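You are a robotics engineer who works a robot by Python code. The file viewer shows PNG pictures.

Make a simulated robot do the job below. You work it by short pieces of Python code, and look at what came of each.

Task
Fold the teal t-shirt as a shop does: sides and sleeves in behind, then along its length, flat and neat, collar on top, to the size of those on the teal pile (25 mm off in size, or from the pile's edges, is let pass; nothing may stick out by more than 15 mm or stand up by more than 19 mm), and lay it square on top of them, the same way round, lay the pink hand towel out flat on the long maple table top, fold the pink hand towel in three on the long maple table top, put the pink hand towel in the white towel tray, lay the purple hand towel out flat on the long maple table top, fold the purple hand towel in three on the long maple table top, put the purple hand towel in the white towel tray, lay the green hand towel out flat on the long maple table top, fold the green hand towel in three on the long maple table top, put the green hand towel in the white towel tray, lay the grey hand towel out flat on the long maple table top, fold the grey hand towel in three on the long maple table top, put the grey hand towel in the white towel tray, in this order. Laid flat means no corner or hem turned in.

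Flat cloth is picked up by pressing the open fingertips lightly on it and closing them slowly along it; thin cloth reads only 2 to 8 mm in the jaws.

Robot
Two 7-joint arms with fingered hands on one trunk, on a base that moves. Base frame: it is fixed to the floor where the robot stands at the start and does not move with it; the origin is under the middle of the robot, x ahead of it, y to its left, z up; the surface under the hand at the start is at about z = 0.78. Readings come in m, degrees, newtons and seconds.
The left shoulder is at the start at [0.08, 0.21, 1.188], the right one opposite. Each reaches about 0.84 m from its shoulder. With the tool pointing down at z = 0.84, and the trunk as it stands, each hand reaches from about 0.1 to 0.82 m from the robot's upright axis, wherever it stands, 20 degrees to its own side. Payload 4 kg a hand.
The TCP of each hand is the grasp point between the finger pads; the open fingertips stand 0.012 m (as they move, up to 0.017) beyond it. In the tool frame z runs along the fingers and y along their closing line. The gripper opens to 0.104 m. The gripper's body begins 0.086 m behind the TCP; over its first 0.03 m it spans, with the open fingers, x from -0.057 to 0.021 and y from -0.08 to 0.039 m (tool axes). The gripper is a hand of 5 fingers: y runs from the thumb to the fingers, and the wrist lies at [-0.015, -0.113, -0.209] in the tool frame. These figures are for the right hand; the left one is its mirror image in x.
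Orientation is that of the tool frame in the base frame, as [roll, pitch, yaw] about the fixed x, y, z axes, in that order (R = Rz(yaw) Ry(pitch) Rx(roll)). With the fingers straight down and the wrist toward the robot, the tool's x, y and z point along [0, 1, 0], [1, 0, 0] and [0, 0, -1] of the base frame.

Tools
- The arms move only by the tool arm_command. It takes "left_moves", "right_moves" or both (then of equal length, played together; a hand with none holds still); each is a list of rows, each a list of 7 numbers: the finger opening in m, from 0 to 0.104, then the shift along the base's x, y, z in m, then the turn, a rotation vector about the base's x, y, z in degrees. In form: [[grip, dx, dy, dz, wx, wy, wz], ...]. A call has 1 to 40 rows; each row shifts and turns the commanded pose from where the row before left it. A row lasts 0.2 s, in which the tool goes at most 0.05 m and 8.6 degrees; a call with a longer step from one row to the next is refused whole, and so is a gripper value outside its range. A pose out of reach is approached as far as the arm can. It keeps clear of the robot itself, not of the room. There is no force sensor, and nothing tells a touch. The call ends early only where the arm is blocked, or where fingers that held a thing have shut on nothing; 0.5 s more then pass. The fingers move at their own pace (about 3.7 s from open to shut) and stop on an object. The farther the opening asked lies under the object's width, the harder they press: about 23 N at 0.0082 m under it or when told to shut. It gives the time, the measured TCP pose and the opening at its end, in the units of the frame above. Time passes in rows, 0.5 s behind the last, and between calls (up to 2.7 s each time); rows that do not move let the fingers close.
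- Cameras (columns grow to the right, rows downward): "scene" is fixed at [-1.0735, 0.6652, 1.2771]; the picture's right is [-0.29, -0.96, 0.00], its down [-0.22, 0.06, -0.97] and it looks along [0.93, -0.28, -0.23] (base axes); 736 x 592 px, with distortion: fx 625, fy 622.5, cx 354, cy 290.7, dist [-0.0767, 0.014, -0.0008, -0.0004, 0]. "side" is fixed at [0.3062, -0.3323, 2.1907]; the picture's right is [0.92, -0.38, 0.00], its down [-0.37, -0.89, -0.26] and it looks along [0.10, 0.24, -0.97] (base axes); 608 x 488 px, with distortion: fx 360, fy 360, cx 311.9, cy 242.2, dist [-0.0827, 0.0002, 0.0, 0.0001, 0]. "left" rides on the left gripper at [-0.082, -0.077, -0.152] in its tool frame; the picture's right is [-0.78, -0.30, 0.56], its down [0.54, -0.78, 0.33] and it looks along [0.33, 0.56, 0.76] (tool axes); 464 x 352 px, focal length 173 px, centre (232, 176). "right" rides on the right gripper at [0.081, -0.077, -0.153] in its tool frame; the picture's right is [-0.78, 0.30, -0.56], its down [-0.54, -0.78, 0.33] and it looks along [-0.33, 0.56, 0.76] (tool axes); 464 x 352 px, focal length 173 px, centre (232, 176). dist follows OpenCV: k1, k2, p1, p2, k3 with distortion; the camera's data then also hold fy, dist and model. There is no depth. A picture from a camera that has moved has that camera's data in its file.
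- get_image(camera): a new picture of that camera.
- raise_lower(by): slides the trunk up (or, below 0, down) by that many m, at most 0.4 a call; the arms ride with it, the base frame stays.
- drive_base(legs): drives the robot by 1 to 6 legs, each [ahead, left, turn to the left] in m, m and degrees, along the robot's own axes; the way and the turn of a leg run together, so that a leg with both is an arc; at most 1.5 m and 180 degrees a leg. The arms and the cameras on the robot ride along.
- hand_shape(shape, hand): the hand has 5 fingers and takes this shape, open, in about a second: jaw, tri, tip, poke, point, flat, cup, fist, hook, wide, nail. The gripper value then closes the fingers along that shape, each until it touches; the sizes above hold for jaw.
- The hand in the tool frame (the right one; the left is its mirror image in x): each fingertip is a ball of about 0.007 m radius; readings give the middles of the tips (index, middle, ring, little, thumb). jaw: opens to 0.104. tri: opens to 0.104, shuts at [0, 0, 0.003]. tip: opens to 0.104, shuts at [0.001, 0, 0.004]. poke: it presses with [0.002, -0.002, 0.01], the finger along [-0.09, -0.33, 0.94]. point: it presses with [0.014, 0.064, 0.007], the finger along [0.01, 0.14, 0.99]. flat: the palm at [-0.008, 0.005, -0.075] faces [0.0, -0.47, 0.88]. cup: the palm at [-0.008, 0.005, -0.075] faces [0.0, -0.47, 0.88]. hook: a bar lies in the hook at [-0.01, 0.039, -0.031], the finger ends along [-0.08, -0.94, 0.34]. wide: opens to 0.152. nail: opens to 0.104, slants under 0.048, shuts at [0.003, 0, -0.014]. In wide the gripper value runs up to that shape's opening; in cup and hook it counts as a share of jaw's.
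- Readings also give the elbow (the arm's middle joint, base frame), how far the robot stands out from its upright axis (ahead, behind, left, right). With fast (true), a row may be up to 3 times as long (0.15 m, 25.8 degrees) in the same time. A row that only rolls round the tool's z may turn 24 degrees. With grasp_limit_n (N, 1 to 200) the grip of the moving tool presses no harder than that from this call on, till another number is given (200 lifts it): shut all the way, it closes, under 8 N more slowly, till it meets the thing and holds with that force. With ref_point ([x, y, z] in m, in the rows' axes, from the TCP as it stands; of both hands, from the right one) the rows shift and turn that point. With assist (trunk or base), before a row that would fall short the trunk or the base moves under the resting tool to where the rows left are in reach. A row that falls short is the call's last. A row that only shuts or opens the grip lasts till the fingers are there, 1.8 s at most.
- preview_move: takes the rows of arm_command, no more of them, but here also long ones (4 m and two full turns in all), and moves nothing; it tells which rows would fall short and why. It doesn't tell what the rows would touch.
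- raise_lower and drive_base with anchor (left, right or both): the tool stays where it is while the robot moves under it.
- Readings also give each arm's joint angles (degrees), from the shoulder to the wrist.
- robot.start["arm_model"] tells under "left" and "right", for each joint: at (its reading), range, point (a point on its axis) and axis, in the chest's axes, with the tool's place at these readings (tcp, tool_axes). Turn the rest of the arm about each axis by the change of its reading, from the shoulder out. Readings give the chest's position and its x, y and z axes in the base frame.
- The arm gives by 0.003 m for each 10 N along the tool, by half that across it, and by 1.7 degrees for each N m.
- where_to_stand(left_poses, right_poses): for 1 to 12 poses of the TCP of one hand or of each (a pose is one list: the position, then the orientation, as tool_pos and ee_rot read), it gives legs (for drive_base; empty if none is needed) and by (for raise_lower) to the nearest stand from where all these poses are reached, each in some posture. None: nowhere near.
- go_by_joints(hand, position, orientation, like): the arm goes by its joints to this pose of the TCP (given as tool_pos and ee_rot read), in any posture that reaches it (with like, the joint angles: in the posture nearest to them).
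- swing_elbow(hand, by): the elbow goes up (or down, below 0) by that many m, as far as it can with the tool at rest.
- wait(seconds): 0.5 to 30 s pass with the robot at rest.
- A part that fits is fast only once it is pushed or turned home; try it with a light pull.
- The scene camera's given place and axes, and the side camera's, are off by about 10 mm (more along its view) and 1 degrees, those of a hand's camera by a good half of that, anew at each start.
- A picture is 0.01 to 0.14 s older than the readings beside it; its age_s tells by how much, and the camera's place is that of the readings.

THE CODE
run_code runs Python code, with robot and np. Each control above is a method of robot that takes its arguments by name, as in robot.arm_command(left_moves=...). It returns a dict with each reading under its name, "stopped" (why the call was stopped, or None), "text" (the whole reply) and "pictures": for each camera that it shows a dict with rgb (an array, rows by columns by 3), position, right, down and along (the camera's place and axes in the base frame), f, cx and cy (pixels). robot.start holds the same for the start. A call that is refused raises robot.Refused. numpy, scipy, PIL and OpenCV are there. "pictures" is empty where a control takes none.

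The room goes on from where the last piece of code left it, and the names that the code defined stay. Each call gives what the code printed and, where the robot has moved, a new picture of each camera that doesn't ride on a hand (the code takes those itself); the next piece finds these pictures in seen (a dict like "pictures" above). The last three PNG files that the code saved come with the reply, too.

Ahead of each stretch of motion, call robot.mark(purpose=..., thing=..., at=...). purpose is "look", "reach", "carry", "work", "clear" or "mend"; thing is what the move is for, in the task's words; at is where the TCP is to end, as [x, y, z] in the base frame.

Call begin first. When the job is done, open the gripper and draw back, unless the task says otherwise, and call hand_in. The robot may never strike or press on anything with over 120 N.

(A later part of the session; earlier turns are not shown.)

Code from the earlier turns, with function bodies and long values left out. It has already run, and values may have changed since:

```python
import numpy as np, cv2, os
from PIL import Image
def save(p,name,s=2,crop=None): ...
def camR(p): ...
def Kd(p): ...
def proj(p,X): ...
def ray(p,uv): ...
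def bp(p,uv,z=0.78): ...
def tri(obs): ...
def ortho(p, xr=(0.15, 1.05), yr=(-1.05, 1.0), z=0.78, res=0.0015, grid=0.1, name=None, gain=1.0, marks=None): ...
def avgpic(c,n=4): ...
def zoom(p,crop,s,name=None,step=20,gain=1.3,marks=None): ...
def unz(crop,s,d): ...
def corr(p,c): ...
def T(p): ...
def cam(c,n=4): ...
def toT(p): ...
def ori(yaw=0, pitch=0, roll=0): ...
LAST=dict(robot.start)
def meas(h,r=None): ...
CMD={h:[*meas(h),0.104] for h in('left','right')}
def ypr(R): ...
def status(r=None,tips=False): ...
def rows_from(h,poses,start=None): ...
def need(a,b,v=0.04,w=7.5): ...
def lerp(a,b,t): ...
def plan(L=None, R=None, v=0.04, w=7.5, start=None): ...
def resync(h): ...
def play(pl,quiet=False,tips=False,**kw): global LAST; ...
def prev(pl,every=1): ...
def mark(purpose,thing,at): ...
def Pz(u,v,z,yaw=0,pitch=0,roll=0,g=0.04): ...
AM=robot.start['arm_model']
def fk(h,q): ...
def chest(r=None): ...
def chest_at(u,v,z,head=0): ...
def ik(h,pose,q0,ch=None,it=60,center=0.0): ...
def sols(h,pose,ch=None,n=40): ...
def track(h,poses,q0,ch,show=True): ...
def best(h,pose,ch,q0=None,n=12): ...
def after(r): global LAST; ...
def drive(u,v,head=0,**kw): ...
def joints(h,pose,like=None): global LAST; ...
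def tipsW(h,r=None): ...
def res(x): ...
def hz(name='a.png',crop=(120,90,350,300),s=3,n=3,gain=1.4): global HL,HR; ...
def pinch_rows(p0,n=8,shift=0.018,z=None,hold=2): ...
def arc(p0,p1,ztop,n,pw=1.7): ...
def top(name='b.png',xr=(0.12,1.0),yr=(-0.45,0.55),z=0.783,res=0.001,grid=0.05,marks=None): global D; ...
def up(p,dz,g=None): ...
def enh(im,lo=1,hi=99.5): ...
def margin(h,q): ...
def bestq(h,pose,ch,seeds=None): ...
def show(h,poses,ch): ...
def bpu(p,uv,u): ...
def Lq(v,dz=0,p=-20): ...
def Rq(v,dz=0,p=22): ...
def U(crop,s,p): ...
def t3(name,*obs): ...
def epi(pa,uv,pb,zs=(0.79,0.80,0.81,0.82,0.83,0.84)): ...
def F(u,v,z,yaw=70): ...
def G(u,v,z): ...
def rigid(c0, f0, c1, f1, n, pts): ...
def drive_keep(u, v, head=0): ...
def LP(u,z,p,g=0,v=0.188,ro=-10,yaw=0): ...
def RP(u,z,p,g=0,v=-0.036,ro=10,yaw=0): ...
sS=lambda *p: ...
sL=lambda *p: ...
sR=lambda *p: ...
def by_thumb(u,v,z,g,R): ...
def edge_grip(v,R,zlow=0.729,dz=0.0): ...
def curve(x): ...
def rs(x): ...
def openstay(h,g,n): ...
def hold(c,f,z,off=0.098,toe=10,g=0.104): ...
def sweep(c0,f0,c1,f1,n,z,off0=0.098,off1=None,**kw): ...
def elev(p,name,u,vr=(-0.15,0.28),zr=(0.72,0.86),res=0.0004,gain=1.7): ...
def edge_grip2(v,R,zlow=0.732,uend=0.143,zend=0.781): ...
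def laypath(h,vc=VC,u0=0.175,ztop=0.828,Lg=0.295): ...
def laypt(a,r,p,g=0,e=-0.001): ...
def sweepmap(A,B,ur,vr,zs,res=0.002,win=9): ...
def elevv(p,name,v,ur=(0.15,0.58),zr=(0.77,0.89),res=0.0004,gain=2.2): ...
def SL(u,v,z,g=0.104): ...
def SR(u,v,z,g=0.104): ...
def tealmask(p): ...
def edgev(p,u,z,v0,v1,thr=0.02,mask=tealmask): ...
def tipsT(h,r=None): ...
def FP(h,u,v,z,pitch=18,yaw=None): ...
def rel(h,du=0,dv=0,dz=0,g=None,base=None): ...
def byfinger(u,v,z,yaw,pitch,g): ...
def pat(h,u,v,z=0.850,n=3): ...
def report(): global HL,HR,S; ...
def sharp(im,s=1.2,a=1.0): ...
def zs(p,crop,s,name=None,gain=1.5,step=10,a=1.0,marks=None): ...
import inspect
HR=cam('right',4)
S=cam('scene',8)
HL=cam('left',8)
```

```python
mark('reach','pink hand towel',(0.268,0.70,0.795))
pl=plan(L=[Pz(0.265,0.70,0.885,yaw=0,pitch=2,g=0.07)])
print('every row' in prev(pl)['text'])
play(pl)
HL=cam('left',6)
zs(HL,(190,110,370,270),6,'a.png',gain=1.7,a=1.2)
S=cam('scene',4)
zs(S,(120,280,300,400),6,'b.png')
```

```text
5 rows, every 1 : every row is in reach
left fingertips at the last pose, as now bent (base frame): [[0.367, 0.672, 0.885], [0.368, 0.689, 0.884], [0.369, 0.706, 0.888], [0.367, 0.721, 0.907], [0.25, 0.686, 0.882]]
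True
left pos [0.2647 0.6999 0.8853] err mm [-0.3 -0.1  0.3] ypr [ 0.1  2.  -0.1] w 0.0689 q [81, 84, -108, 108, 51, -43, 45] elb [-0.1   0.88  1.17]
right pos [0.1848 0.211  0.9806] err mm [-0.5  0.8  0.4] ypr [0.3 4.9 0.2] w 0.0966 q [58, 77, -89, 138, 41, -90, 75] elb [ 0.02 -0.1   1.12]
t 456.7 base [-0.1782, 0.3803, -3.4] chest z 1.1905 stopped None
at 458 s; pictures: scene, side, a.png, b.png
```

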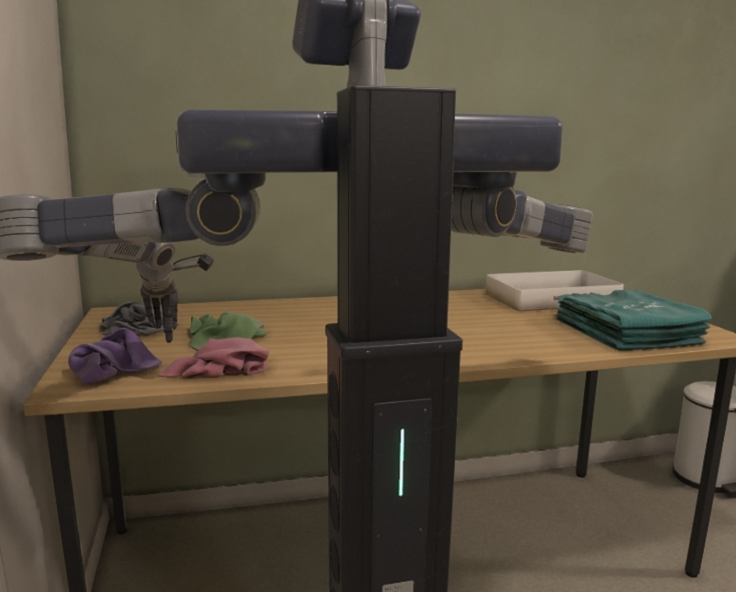

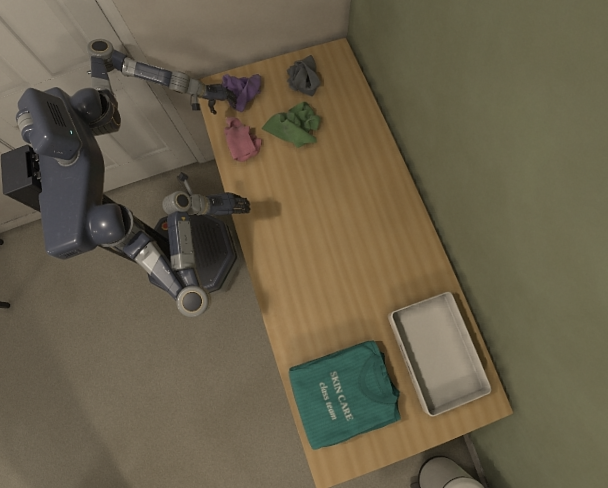

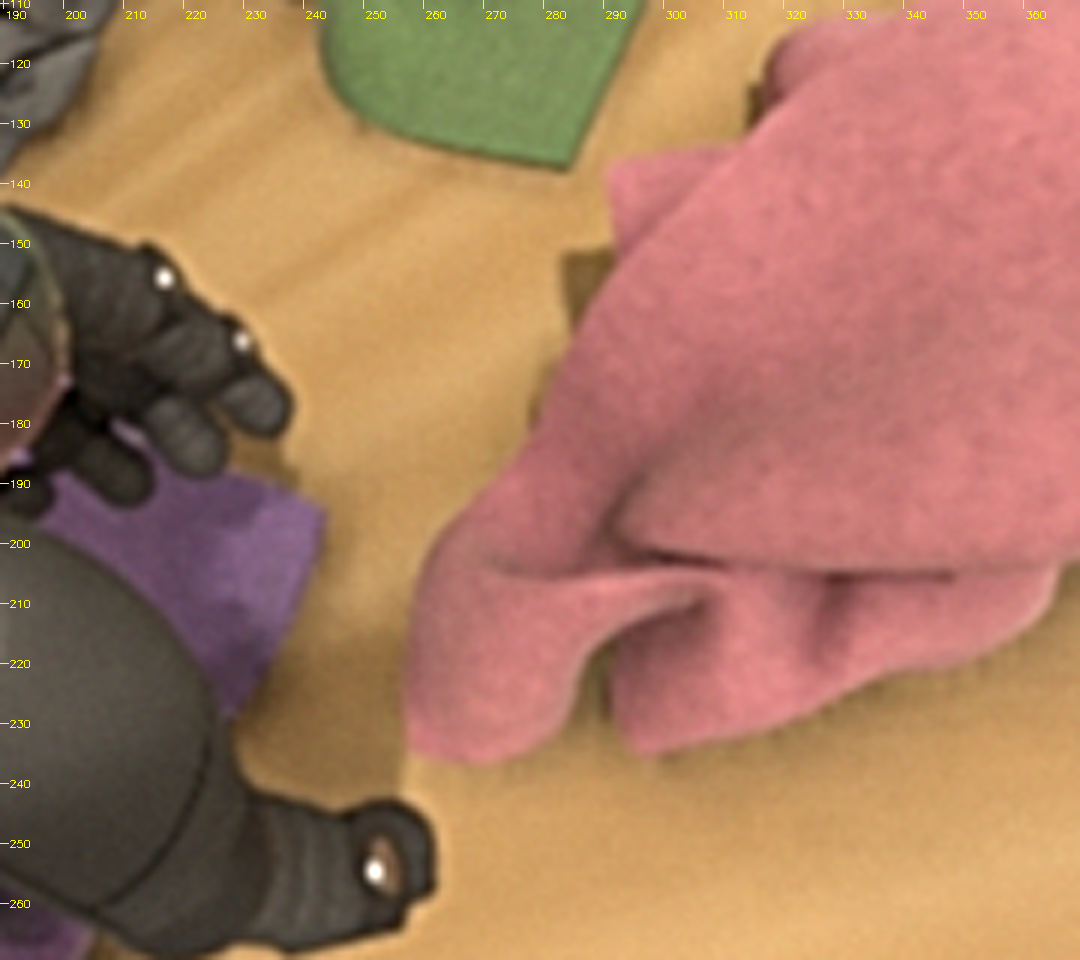

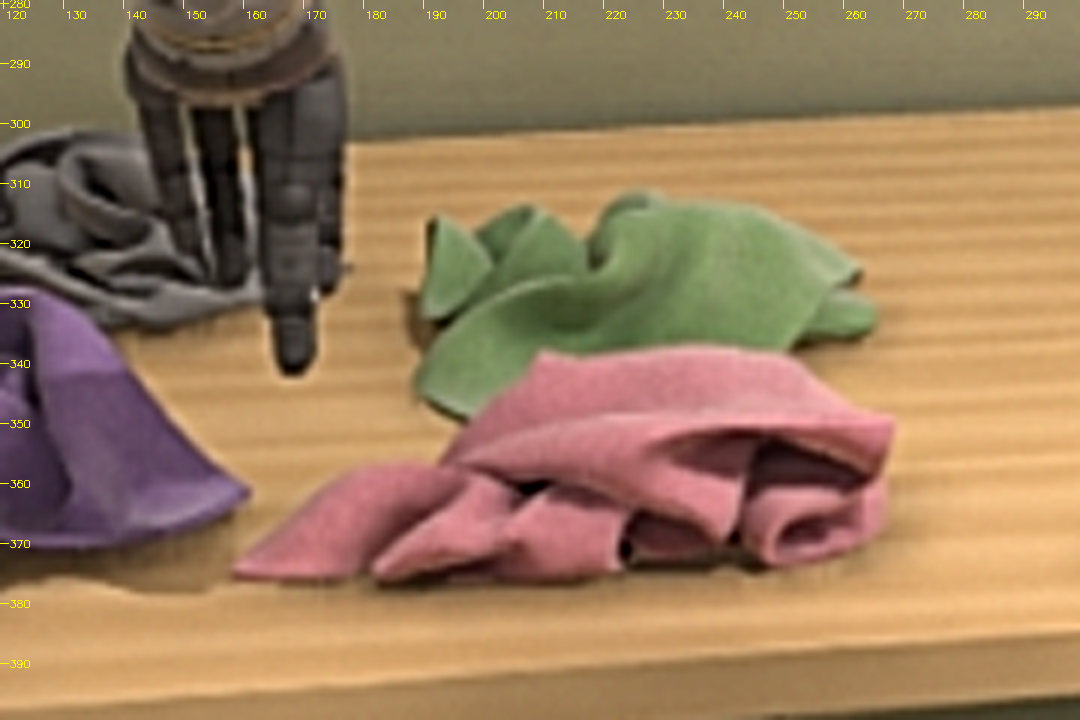

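```python
D=cam('side',6)
zs(D,(215,110,275,170),14,'a.png',gain=1.6)
zs(HL,(275,115,335,175),14,'b.png',gain=1.6,a=1.5)
zs(S,(190,325,235,360),20,'c.png',gain=1.6,a=1.5)
X=t3('a',(S,(209.3,338.3)),(HL,(291,136.5)))
print(proj(toT(D),X))
```

```text
a [0.345 0.616 0.834] [[0.5, -0.1], [-0.7, 0.5]]
[[248.78177111 125.59241288]]
at 460 s; pictures: a.png, b.png, c.png
```

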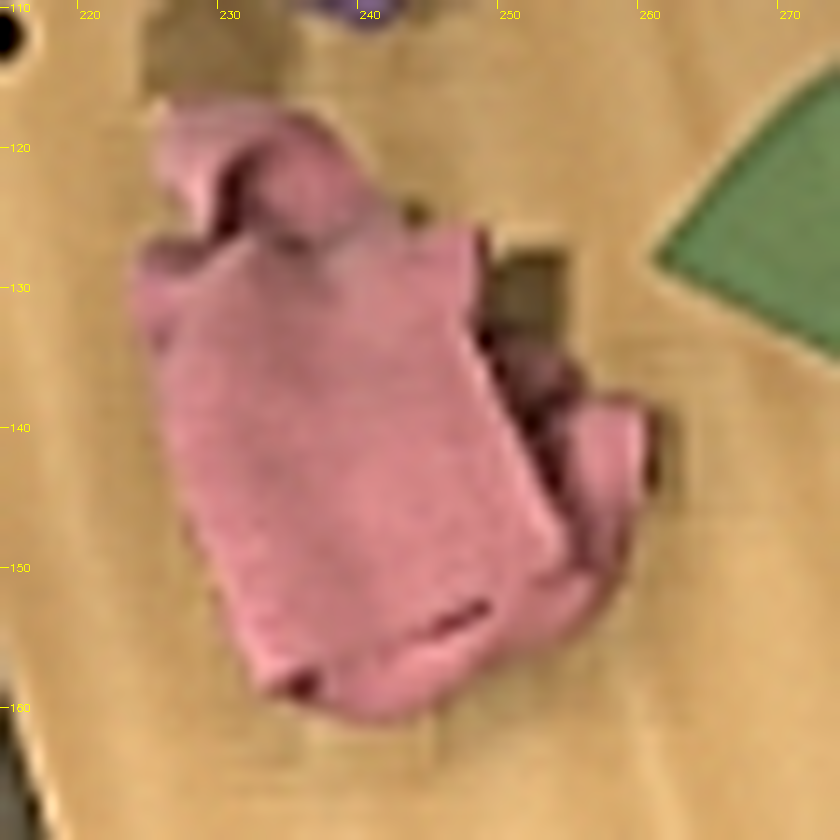

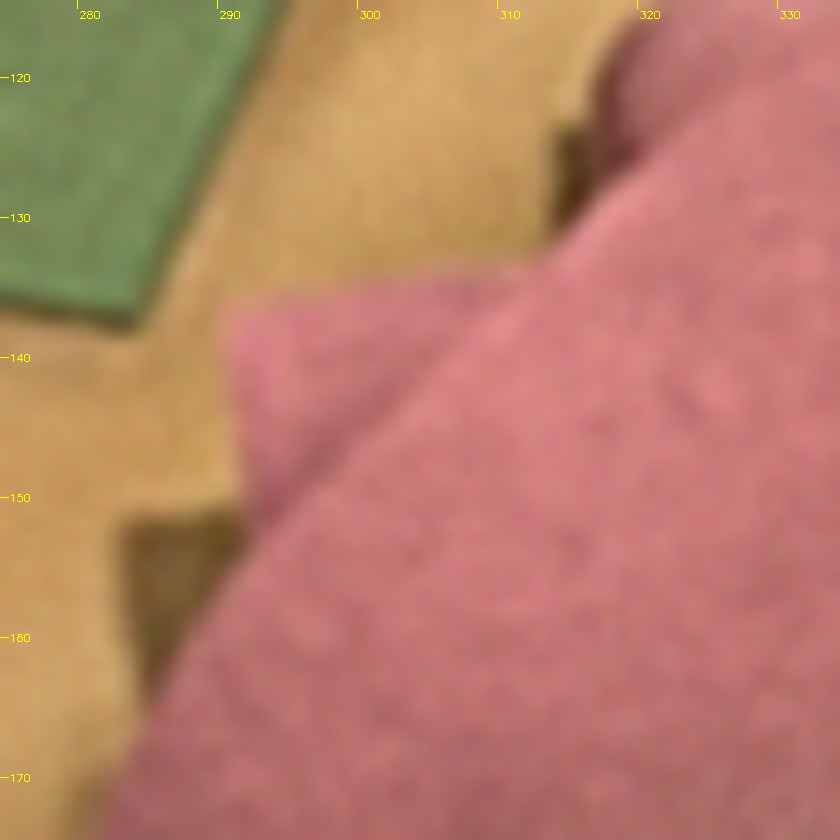

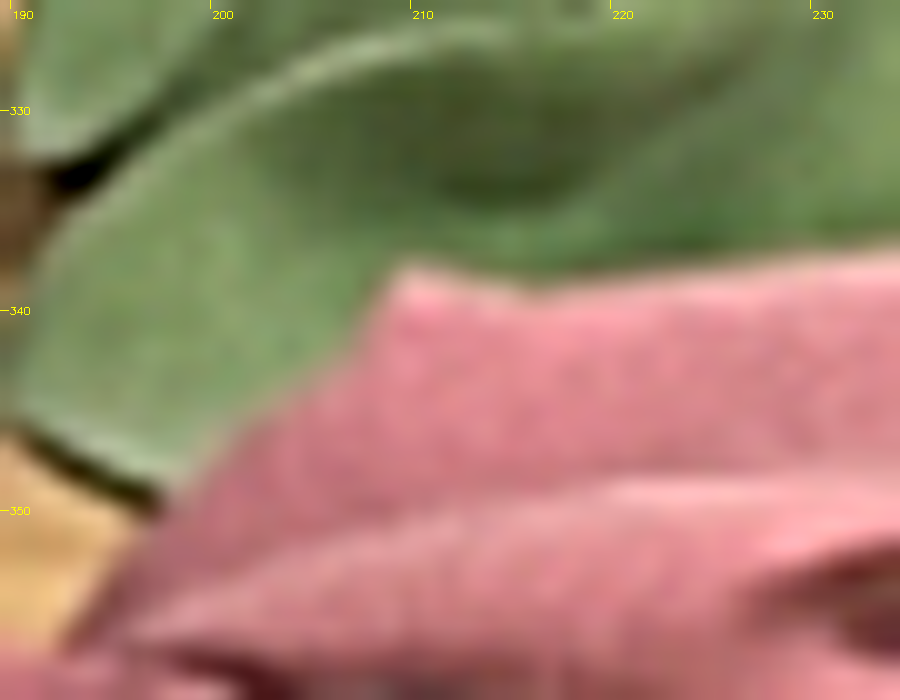

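```python
def ray(p,uv):
    q=toT(p); o=np.array(q['position'],float)
    zz=o[2]-0.3
    X=bp(q,uv,zz)[0]; d=X-o; d/=np.linalg.norm(d)
    # make sure it points along the view
    if d@np.array(q['along'])<0: d=-d
    return o,d
def linedir(*obs):
    N=[]
    for p,a,b in obs:
        n=np.cross(ray(p,a)[1],ray(p,b)[1]); N.append(n/np.linalg.norm(n))
    d=np.linalg.svd(np.array(N))[2][-1]
    return d
tip=t3('tip',(S,(209.8,338)),(HL,(290.7,136.5)),(D,(248.8,126)))
e1=linedir((HL,(290.5,136.5),(292.5,153)),(S,(209.8,337.8),(207,342.5)),(D,(249,126),(244.5,126.5)))
e2=linedir((HL,(290.5,136.5),(312,133.5)),(S,(209.8,337.8),(215,339.3)),(D,(249,126),(248,133)))
e1*=-np.sign(e1[0]); e2*=-np.sign(e2[1]); print(e1,e2,np.degrees(np.arccos(e1@e2)),np.cross(e1,e2))
for d in(0.01,0.02,0.03,0.04):
    print(d,proj(toT(HL),tip+d*e1),proj(toT(HL),tip+d*e2))
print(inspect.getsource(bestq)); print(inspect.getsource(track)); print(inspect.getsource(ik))
```

```text
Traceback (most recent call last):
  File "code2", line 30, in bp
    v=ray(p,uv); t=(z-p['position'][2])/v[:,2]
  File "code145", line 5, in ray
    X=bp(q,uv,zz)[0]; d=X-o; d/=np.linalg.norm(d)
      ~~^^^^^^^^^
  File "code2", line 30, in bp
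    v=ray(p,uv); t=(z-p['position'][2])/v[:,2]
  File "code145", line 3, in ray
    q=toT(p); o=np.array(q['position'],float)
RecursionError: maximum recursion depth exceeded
at 460 s; pictures: none, as the robot has not moved
```

```python
def ray(p,uv):
    K,d=Kd(p)
    uv=np.atleast_2d(np.asarray(uv,float))
    n=cv2.undistortPointsIter(uv.reshape(-1,1,2),K,d,None,None,(3,50,1e-9)).reshape(-1,2)
    v=np.c_[n,np.ones(len(n))]@camR(p)
    return v/np.linalg.norm(v,axis=1,keepdims=True)
def linedir(*obs):
    N=[]
    for p,a,b in obs:
        q=toT(p); n=np.cross(ray(q,a)[0],ray(q,b)[0]); N.append(n/np.linalg.norm(n))
    return np.linalg.svd(np.array(N))[2][-1]
tip=t3('tip',(S,(209.8,338)),(HL,(290.7,136.5)),(D,(248.8,126)))
e1=linedir((HL,(290.5,136.5),(292.5,153)),(S,(209.8,337.8),(207,342.5)),(D,(249,126),(244.5,126.5)))
e2=linedir((HL,(290.5,136.5),(312,133.5)),(S,(209.8,337.8),(215,339.3)),(D,(249,126),(248,133)))
e1*=-np.sign(e1[0]); e2*=-np.sign(e2[1]); print(e1,e2,np.degrees(np.arccos(e1@e2)),np.cross(e1,e2))
for d in(0.01,0.02,0.03,0.04):
    print(d,proj(toT(HL),tip+d*e1),proj(toT(HL),tip+d*e2))
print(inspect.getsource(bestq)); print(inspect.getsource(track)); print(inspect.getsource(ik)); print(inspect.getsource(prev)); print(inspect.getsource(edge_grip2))
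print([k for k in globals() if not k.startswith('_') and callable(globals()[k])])
```

```text
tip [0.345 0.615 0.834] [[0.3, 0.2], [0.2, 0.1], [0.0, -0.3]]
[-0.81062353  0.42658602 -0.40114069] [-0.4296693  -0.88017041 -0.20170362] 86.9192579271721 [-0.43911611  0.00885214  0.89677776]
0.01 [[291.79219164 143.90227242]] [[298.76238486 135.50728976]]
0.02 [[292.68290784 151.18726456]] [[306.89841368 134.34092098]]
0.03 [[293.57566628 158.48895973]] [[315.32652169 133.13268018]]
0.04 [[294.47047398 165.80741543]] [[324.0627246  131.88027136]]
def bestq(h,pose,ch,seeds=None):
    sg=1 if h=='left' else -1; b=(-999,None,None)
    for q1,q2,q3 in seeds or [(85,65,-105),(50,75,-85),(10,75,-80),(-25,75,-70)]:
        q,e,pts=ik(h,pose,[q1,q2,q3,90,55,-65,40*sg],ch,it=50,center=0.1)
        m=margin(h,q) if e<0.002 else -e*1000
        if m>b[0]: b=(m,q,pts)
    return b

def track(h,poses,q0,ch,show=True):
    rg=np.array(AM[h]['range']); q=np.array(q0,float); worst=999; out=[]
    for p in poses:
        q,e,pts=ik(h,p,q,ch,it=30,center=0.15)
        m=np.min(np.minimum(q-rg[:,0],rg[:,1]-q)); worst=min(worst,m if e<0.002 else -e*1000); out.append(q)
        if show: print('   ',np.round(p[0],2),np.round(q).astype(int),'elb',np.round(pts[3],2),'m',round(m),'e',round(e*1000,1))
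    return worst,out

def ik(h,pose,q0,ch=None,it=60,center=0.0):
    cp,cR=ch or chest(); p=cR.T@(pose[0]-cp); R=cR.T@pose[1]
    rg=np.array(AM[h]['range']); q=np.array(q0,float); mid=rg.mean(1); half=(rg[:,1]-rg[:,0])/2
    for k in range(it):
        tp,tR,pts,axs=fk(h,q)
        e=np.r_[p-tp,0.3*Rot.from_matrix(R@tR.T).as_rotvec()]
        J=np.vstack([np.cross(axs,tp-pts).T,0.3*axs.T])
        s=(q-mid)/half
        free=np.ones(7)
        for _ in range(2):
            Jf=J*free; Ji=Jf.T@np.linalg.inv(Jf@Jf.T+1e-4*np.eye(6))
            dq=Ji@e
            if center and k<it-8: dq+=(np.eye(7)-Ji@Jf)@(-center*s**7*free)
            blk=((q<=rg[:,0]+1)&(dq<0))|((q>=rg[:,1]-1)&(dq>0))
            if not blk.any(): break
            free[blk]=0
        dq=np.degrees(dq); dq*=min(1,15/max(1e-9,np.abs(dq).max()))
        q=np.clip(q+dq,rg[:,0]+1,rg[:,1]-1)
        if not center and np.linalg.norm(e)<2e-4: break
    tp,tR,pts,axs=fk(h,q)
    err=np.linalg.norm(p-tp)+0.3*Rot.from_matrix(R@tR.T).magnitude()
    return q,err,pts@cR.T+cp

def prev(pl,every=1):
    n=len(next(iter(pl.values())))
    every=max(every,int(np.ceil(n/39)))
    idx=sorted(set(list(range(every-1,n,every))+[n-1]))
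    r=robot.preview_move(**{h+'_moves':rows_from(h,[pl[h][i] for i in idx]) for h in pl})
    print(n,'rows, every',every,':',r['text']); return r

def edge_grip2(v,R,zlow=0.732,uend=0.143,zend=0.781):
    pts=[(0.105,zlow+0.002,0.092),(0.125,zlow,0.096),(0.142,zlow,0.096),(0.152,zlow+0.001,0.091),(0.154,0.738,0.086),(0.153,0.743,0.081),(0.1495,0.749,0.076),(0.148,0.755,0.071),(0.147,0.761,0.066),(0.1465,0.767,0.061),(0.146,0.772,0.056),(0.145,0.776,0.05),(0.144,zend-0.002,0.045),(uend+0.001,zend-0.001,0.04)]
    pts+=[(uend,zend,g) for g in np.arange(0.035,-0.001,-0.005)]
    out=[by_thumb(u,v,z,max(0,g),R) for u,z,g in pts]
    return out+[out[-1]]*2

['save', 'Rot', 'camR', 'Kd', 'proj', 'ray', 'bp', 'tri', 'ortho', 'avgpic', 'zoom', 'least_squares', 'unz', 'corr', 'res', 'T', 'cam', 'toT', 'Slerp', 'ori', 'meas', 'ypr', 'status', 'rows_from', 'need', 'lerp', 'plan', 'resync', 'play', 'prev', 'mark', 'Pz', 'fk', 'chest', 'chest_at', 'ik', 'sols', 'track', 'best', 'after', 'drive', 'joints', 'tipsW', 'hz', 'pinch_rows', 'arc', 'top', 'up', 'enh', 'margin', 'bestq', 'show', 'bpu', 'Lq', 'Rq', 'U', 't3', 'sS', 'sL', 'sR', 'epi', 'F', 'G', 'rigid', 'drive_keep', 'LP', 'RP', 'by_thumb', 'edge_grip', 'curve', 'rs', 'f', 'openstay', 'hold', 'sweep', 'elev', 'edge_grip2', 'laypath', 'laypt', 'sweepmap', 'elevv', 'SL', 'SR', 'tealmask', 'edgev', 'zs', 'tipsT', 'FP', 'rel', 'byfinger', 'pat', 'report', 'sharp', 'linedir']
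at 460 s; pictures: none, as the robot has not moved
```

```python
for yw,pt in[(20,-40),(10,-40),(0,-40),(10,-30),(0,-45)]:
    R=ori(yw,pt,0)
    way=[by_thumb(0.335,0.63,0.885,0.05,R),by_thumb(0.338,0.613,0.85,0.04,R),by_thumb(0.328,0.609,0.832,0.04,R)]
    pl=plan(L=way)
    w,qs=track('left',pl['left'],LAST['left_joint angles'],chest(),show=False)
    print(yw,pt,round(w),np.round(qs[-1]),prev(pl)['text'][:0])
```

```text
9 rows, every 1 : every row is in reach
left fingertips at the last pose, as now bent (base frame): [[0.417, 0.597, 0.788], [0.413, 0.613, 0.788], [0.411, 0.629, 0.79], [0.416, 0.647, 0.799], [0.354, 0.584, 0.843]]
20 -40 30 [ 31.  74. -90.  45.  80. -81.  35.] 
8 rows, every 1 : every row is in reach
left fingertips at the last pose, as now bent (base frame): [[0.418, 0.587, 0.788], [0.416, 0.604, 0.788], [0.418, 0.62, 0.79], [0.425, 0.637, 0.8], [0.353, 0.586, 0.843]]
10 -40 30 [ 28.  74. -90.  43.  80. -81.  25.] 
8 rows, every 1 : every row is in reach
left fingertips at the last pose, as now bent (base frame): [[0.417, 0.578, 0.788], [0.418, 0.595, 0.788], [0.423, 0.61, 0.79], [0.433, 0.626, 0.8], [0.353, 0.588, 0.843]]
0 -40 30 [ 26.  74. -90.  42.  80. -81.  16.] 
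7 rows, every 1 : every row is in reach
left fingertips at the last pose, as now bent (base frame): [[0.425, 0.588, 0.797], [0.423, 0.605, 0.797], [0.424, 0.621, 0.8], [0.43, 0.638, 0.811], [0.352, 0.586, 0.841]]
10 -30 35 [ 36.  73. -90.  58.  72. -75.  34.] 
9 rows, every 1 : every row is in reach
left fingertips at the last pose, as now bent (base frame): [[0.413, 0.578, 0.783], [0.414, 0.595, 0.783], [0.419, 0.611, 0.785], [0.43, 0.627, 0.794], [0.354, 0.588, 0.844]]
0 -45 26 [ 21.  74. -90.  32.  83. -85.  11.]
at 462 s; pictures: scene, side
```

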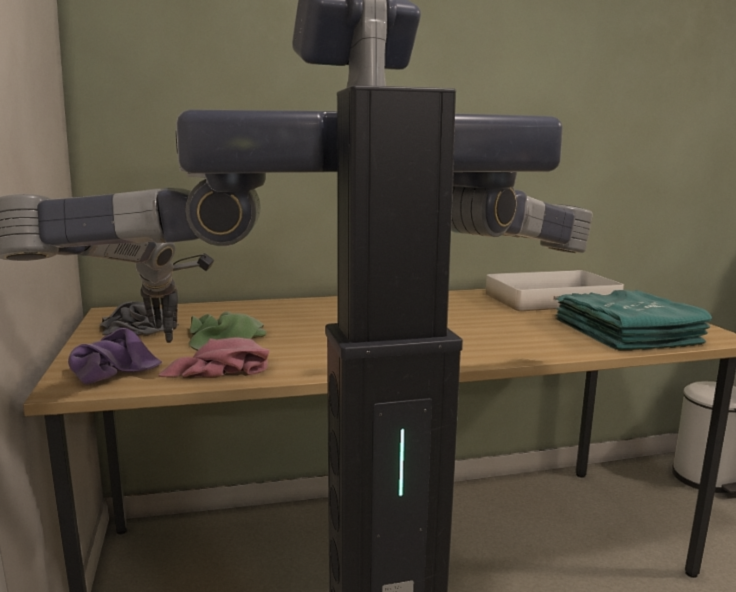

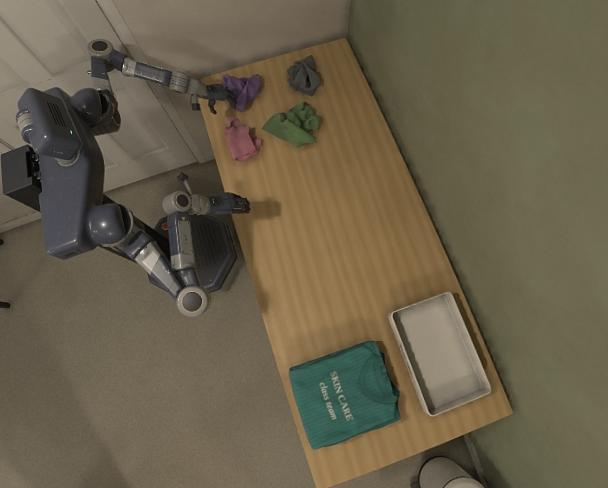

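```python
R=ori(15,-38,0)
mark('reach','pink hand towel',(0.334,0.611,0.826))
way=[by_thumb(0.335,0.63,0.885,0.04,R),by_thumb(0.337,0.613,0.853,0.04,R),by_thumb(0.333,0.611,0.842,0.04,R)]
play(plan(L=way,v=[0.04,0.02,0.012]))
print(tipsT('left'))
HL=cam('left',6)
zs(HL,(190,140,300,250),9,'a.png',gain=1.7,a=1.2,marks=proj(toT(HL),[tip,tip+0.02*e1,tip+0.02*e2]))
S=cam('scene',4)
zs(S,(170,300,250,370),12,'b.png')
```

```text
left pos [0.3556 0.6169 0.8281] err mm [ 0.2 -0.1  0.4] ypr [ 15.2 -38.    0. ] w 0.0385 q [30, 81, -103, 48, 92, -75, 32] elb [0.12 0.75 1.14]
right pos [0.185  0.2106 0.9805] err mm [-0.4  0.4  0.3] ypr [0.3 4.9 0.2] w 0.0966 q [58, 78, -88, 138, 42, -90, 75] elb [ 0.02 -0.1   1.12]
t 464.6 base [-0.1782, 0.3803, -3.4] chest z 1.1891 stopped None
[[0.37461898 0.61595133 0.80795819]
 [0.37071005 0.63219487 0.8085886 ]
 [0.36897595 0.64851195 0.8111176 ]
 [0.3738357  0.66683028 0.81905181]
 [0.33287016 0.61081087 0.84416637]]
at 465 s; pictures: scene, side, a.png, b.png
```

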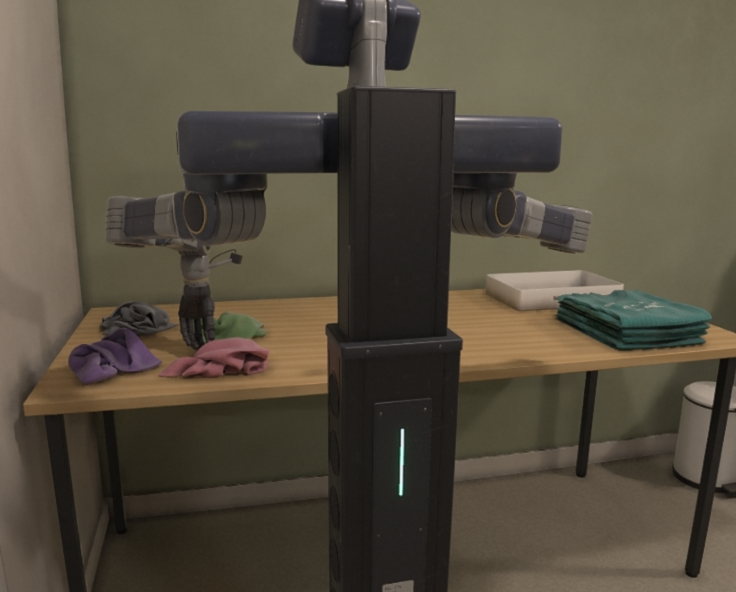

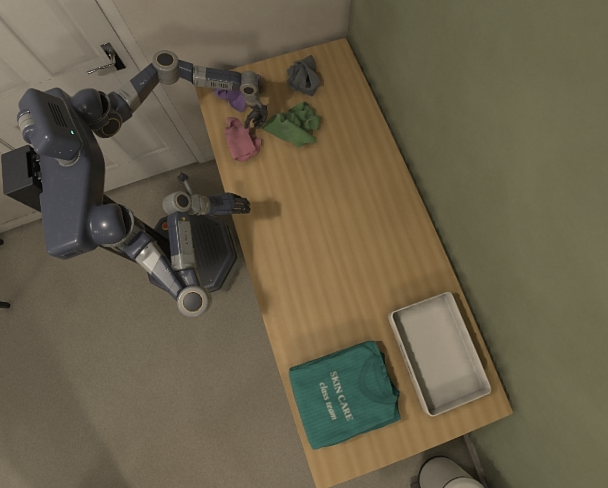

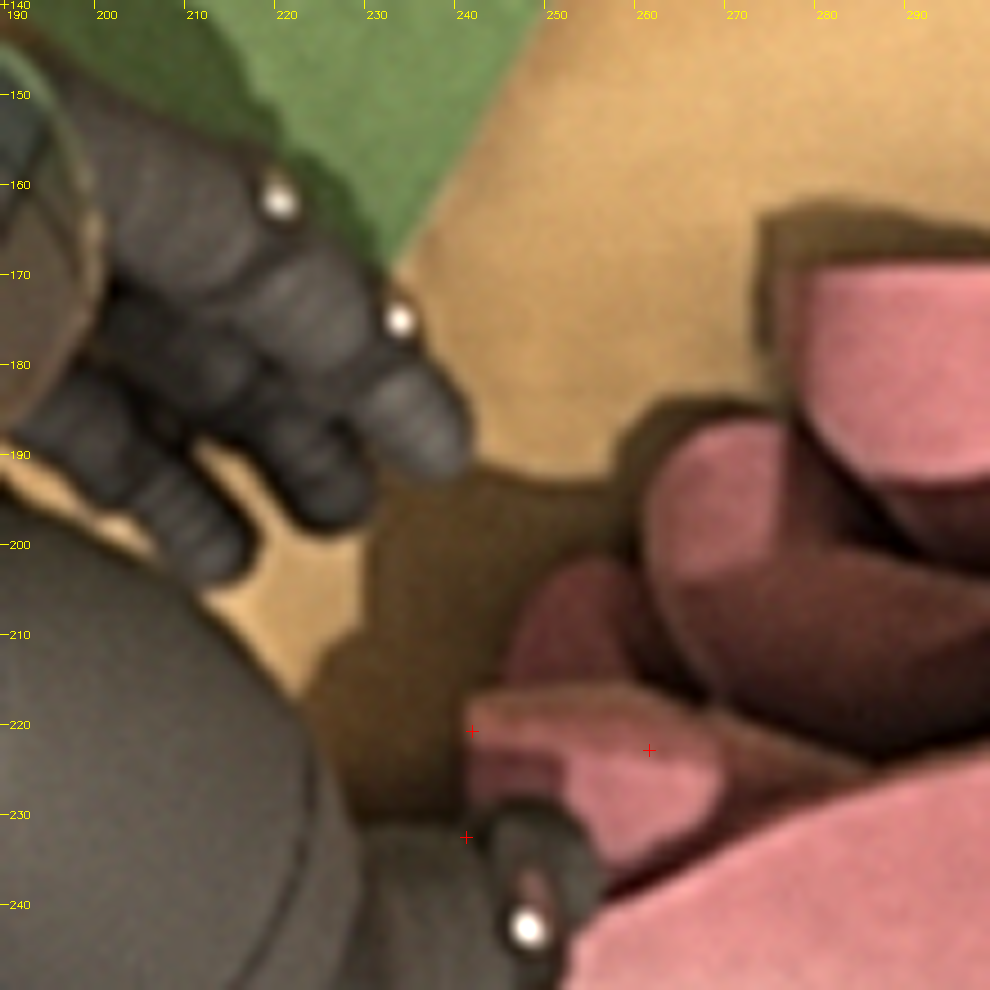

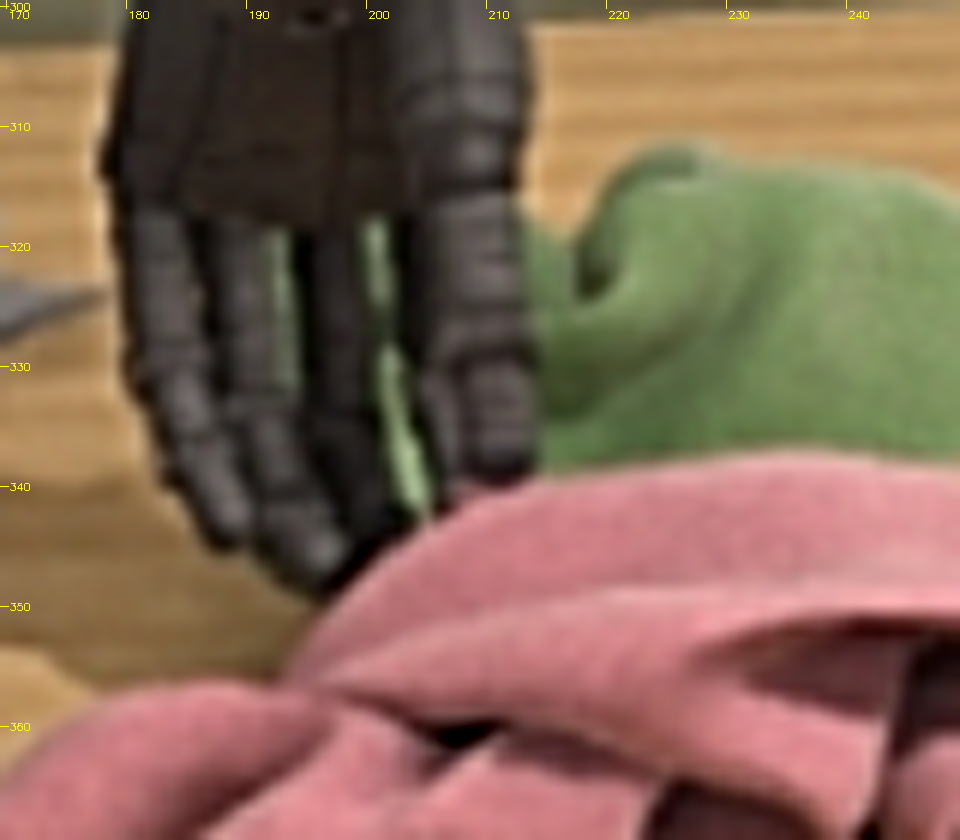

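```python
for z in(0.785,0.80,0.81): print(np.round(T(bp(HL,(254,202),z)),3),np.round(T(bp(HL,(246,214),z)),3))
R=ori(15,-48,0)
way=[by_thumb(0.328,0.608,0.841,0.032,R)]
pl=plan(L=way,v=0.01,w=4)
pl['left']+=[by_thumb(0.328-0.0003*i,0.608,0.841-0.0006*i,max(0,0.032-0.005*(i+1)),R) for i in range(7)]
pl['left']+=[pl['left'][-1]]*3
play(pl)
HL=cam('left',6)
zs(HL,(190,160,300,270),9,'a.png',gain=1.7,a=1.2)
```

```text
[[0.345 0.609 0.785]] [[0.332 0.625 0.785]]
[[0.35  0.605 0.8  ]] [[0.338 0.62  0.8  ]]
[[0.353 0.603 0.81 ]] [[0.342 0.616 0.81 ]]
left pos [0.3339 0.6102 0.8353] err mm [1.1 0.4 1.1] ypr [ 15.2 -48.   -0.1] w 0.0 q [27, 79, -100, 40, 96, -85, 28] elb [0.13 0.73 1.14]
right pos [0.1849 0.2106 0.9805] err mm [-0.5  0.4  0.3] ypr [0.3 4.9 0.2] w 0.0966 q [58, 78, -88, 138, 42, -90, 75] elb [ 0.02 -0.1   1.12]
t 470.3 base [-0.1782, 0.3803, -3.4] chest z 1.1891 stopped None
at 470 s; pictures: scene, side, a.png
```

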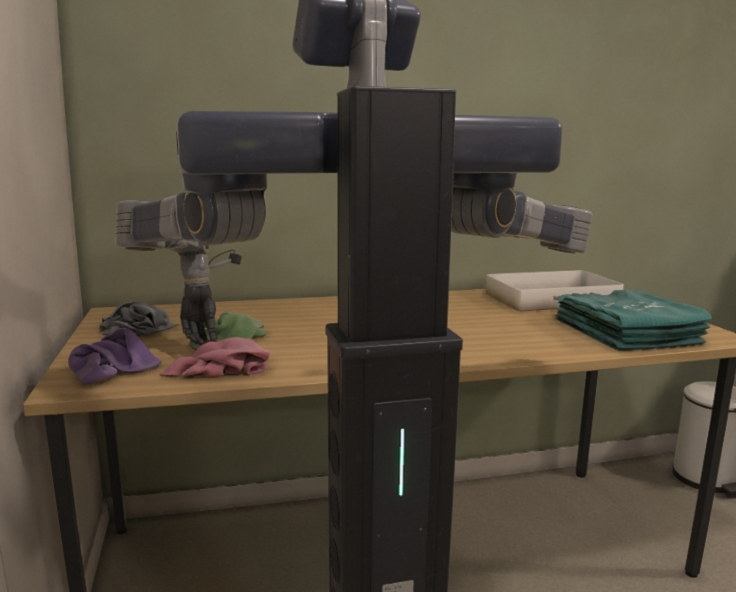

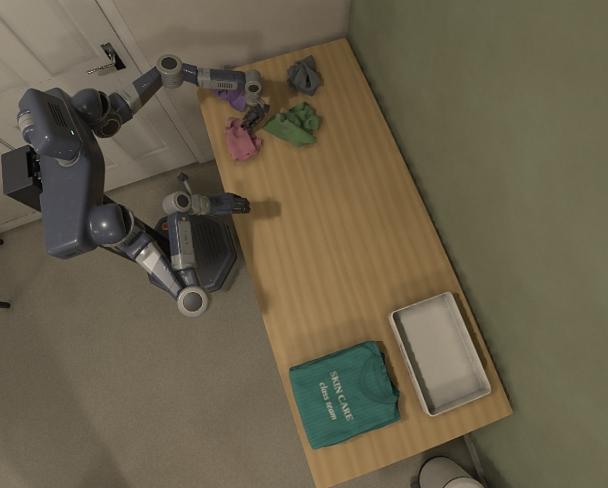

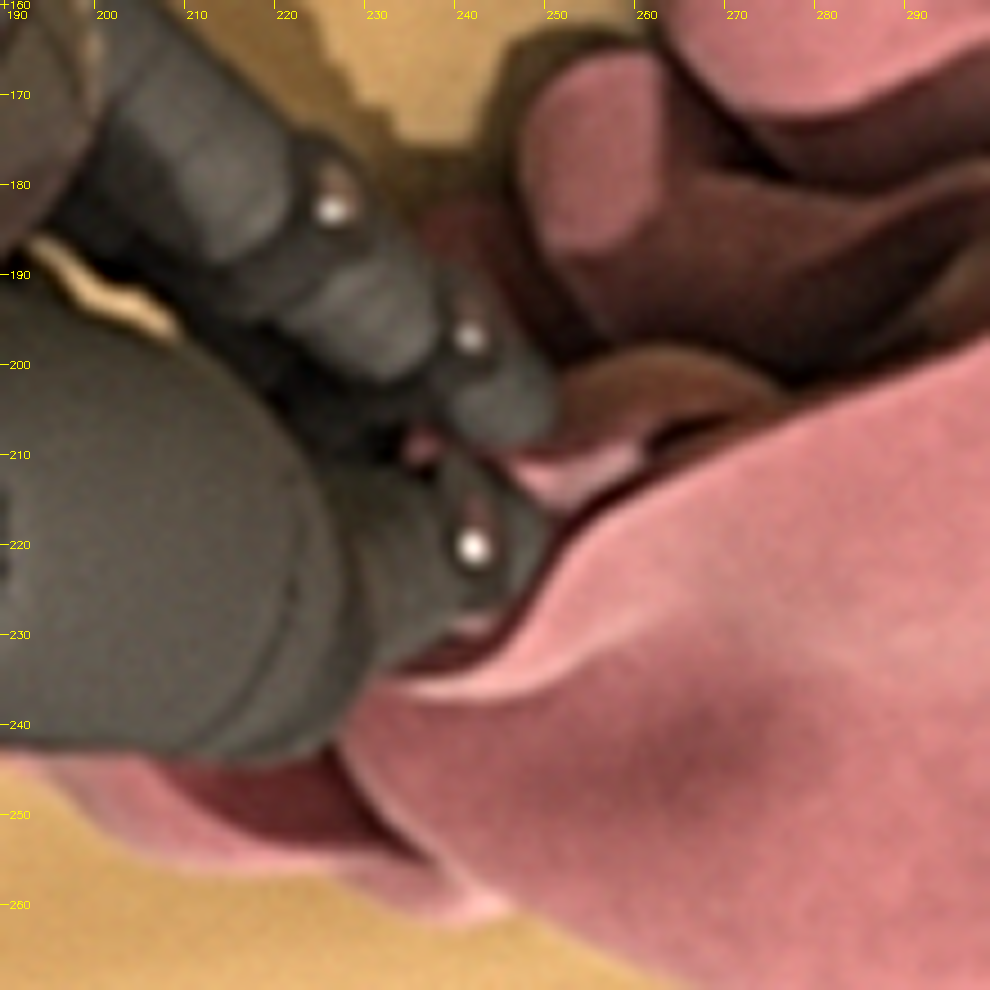

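```python
mark('carry','pink hand towel',(0.36,0.61,0.87))
p,R,g=CMD['left']
play(plan(L=[(p+np.array([0.018,0.004,0.028]),R,0)],v=0.012))
HL=cam('left',6)
zs(HL,(190,160,300,270),9,'a.png',gain=1.7,a=1.2)
S=cam('scene',4)
zs(S,(170,300,250,370),12,'b.png')
```

```text
left pos [0.3512 0.6145 0.8635] err mm [0.3 0.7 1.3] ypr [ 15.2 -48.   -0.1] w 0.0 q [24, 82, -100, 34, 99, -88, 24] elb [0.13 0.72 1.15]
right pos [0.185  0.2105 0.9804] err mm [-0.4  0.3  0.2] ypr [0.3 4.9 0.2] w 0.0966 q [58, 78, -88, 138, 42, -90, 75] elb [ 0.02 -0.1   1.12]
t 471.5 base [-0.1782, 0.3803, -3.4] chest z 1.1897 stopped None
at 472 s; pictures: scene, side, a.png, b.png
```

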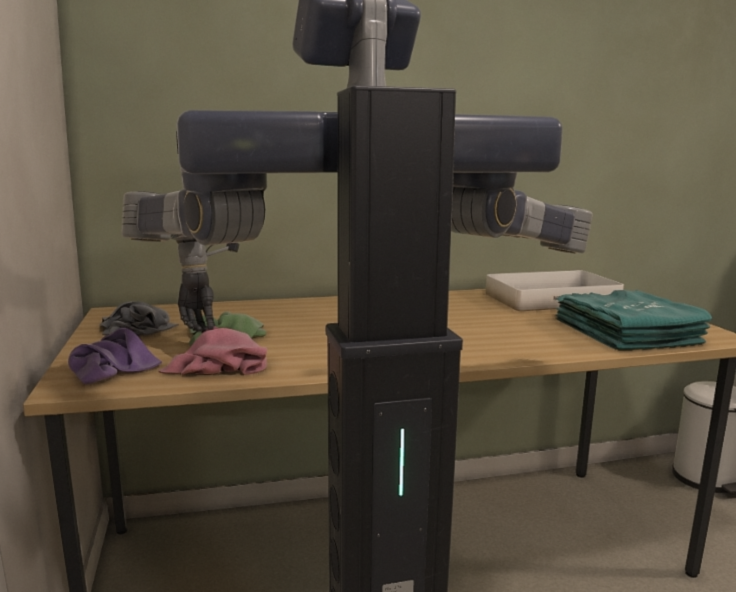

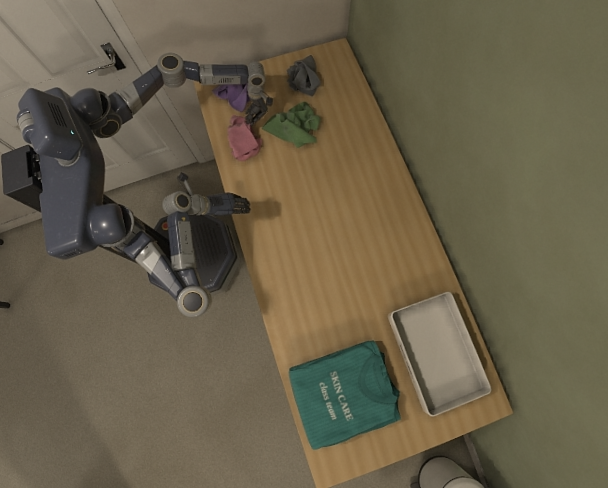

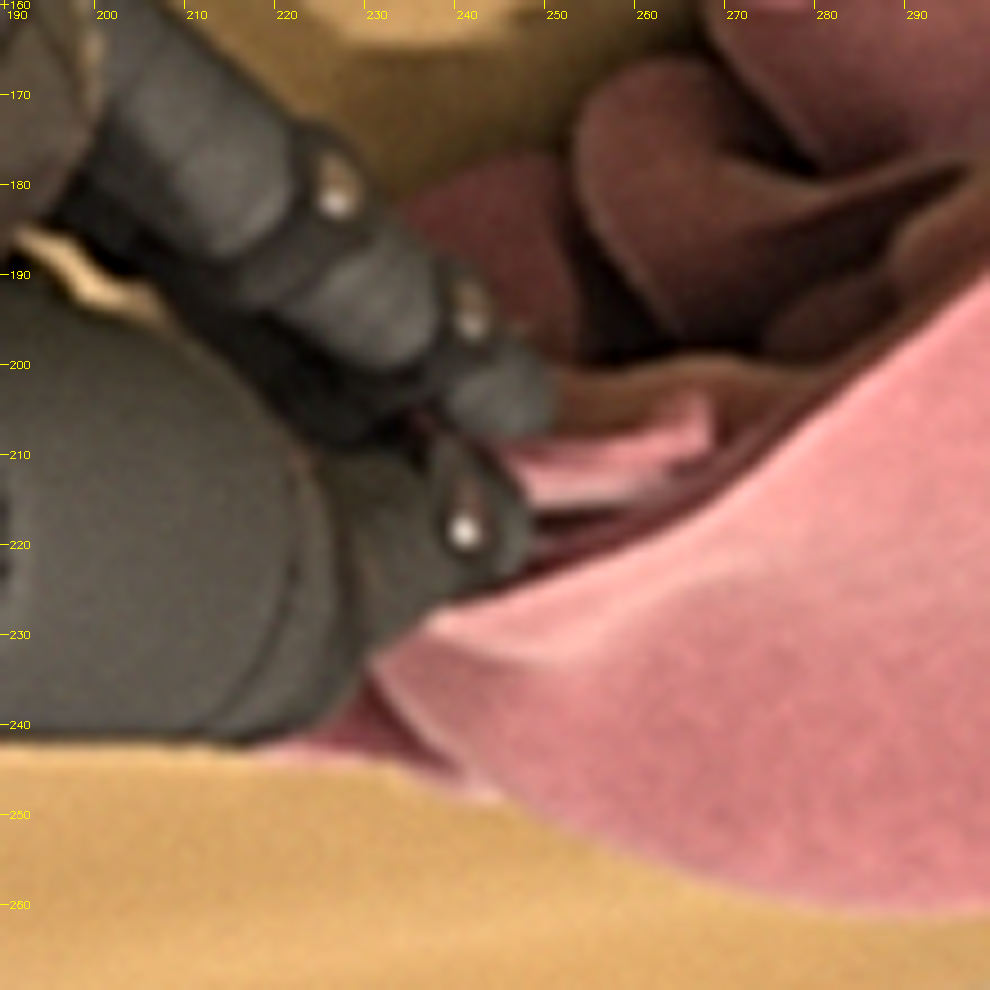

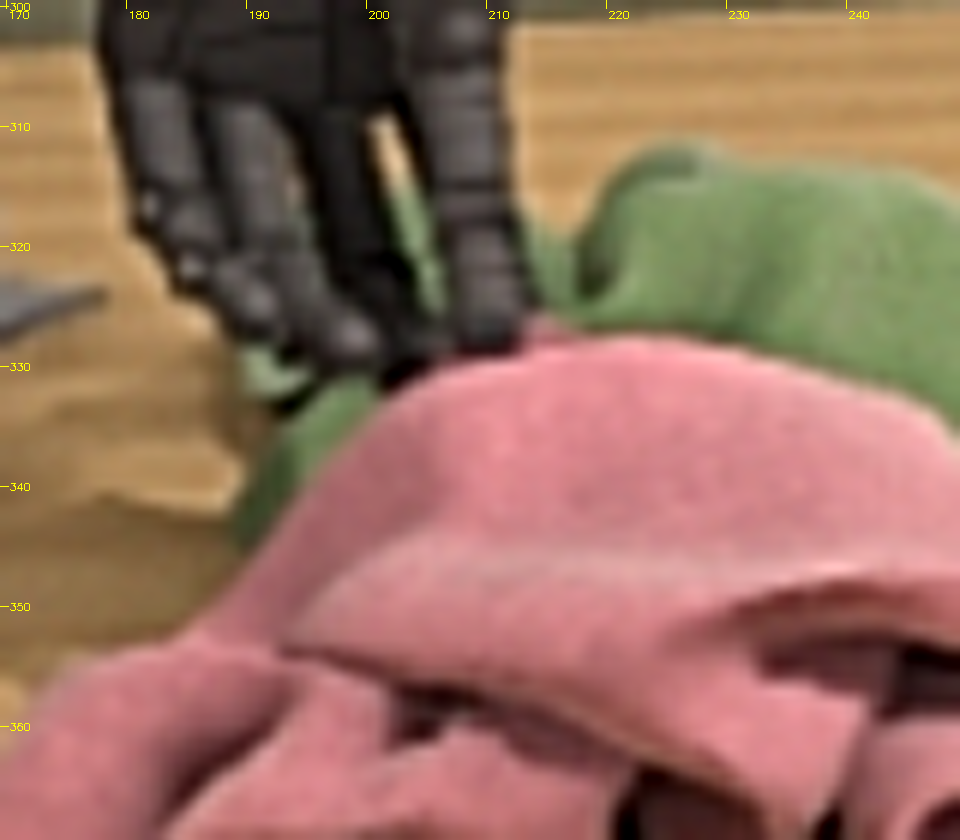

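```python
print(AM['left']['range'])
ch=chest()
for yw,pt in[(0,30),(0,50),(0,70),(-30,50),(-30,70),(-60,50),(-60,70),(-90,60)]:
    way=[Pz(0.33,0.56,0.98,yaw=5,pitch=-25,g=0),Pz(0.30,0.46,1.18,yaw=yw/2,pitch=pt/2-10,g=0),Pz(0.29,0.42,1.40,yaw=yw,pitch=pt,g=0)]
    pl=plan(L=way)
    w,qs=track('left',pl['left'],LAST['left_joint angles'],ch,show=False)
    print(yw,pt,round(w),np.round(qs[-1]))
for yw,pt,ro in[(45,45,0),(60,60,0),(75,60,0),(90,60,0),(60,80,0),(30,60,0),(60,30,0)]:
    way=[Pz(0.20,0.14,1.08,yaw=yw,pitch=pt,roll=ro,g=0.06),Pz(0.28,0.36,1.10,yaw=yw,pitch=pt,roll=ro,g=0.06)]
    pl=plan(R=way)
    w,qs=track('right',pl['right'],LAST['right_joint angles'],ch,show=False)
    print('R',yw,pt,round(w),np.round(qs[-1]))
```

```text
[[-107.0, 107.0], [-66.0, 124.0], [-147.0, 147.0], [2.0, 147.0], [-164.0, 164.0], [-115.0, 115.0], [-172.0, 172.0]]
0 30 3 [  16.  121.  -44.   84.   51. -109.   51.]
0 50 11 [  19.  113.  -46.  102.   33. -104.   57.]
0 70 16 [ 19. 100. -52. 115.   5. -96.  58.]
-30 50 24 [ 33.  99. -32. 103.  58. -75.  35.]
-30 70 28 [ 37.  86. -39. 116.  35. -56.  45.]
-60 50 28 [ 32.  91. -26.  87.  94. -68.  -4.]
-60 70 29 [ 34.  76. -28.  98.  93. -46.  -9.]
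-90 60 29 [ 18.  85. -12.  63. 115. -83. -34.]
R 45 45 -118 [  48.  114. -111.  122.  150.   29.  -41.]
R 60 60 5 [ 60.  72. -97. 111.  23.  11.  49.]
R 75 60 1 [ 36.  34. -41.  97. 105. -61. -57.]
R 90 60 5 [ 27.  42. -34.  82. 116. -76. -64.]
R 60 80 1 [ 61.  53. -99. 102.  25.  31.  31.]
R 30 60 -152 [  50.   66. -102.  127.  -31.  -48.   89.]
R 60 30 8 [ 41.  64. -60. 109.  77. -58.  -6.]
at 472 s; pictures: none, as the robot has not moved
```

```python
mark('carry','pink hand towel',(0.30,0.21,1.38))
way=[Pz(0.335,0.58,0.98,yaw=5,pitch=-25,g=0),Pz(0.305,0.52,1.18,yaw=-20,pitch=15,g=0),Pz(0.30,0.48,1.38,yaw=-45,pitch=60,g=0)]
pl=plan(L=way,v=0.035)
if 'every row' in prev(pl)['text']:
    play(pl)
    S=cam('scene',3); zs(S,(140,150,340,400),4,'a.png')
    print(LAST['left_gripper_width'])
```

```text
18 rows, every 1 : every row is in reach
left fingertips at the last pose, as now bent (base frame): [[0.328, 0.45, 1.382], [0.34, 0.463, 1.381], [0.35, 0.478, 1.38], [0.356, 0.496, 1.389], [0.33, 0.461, 1.373]]
left pos [0.3005 0.48   1.3814] err mm [0.5 0.  1.4] ypr [-44.5  60.1  -0.6] w 0.0 q [50, 85, -35, 103, 86, -48, 8] elb [0.05 0.81 1.15]
right pos [0.1849 0.2107 0.9805] err mm [-0.5  0.5  0.3] ypr [0.3 4.9 0.2] w 0.0966 q [58, 77, -89, 138, 41, -90, 75] elb [ 0.02 -0.1   1.12]
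t 476.2 base [-0.1782, 0.3803, -3.4] chest z 1.1908 stopped None
0.0
at 476 s; pictures: scene, side, a.png
```

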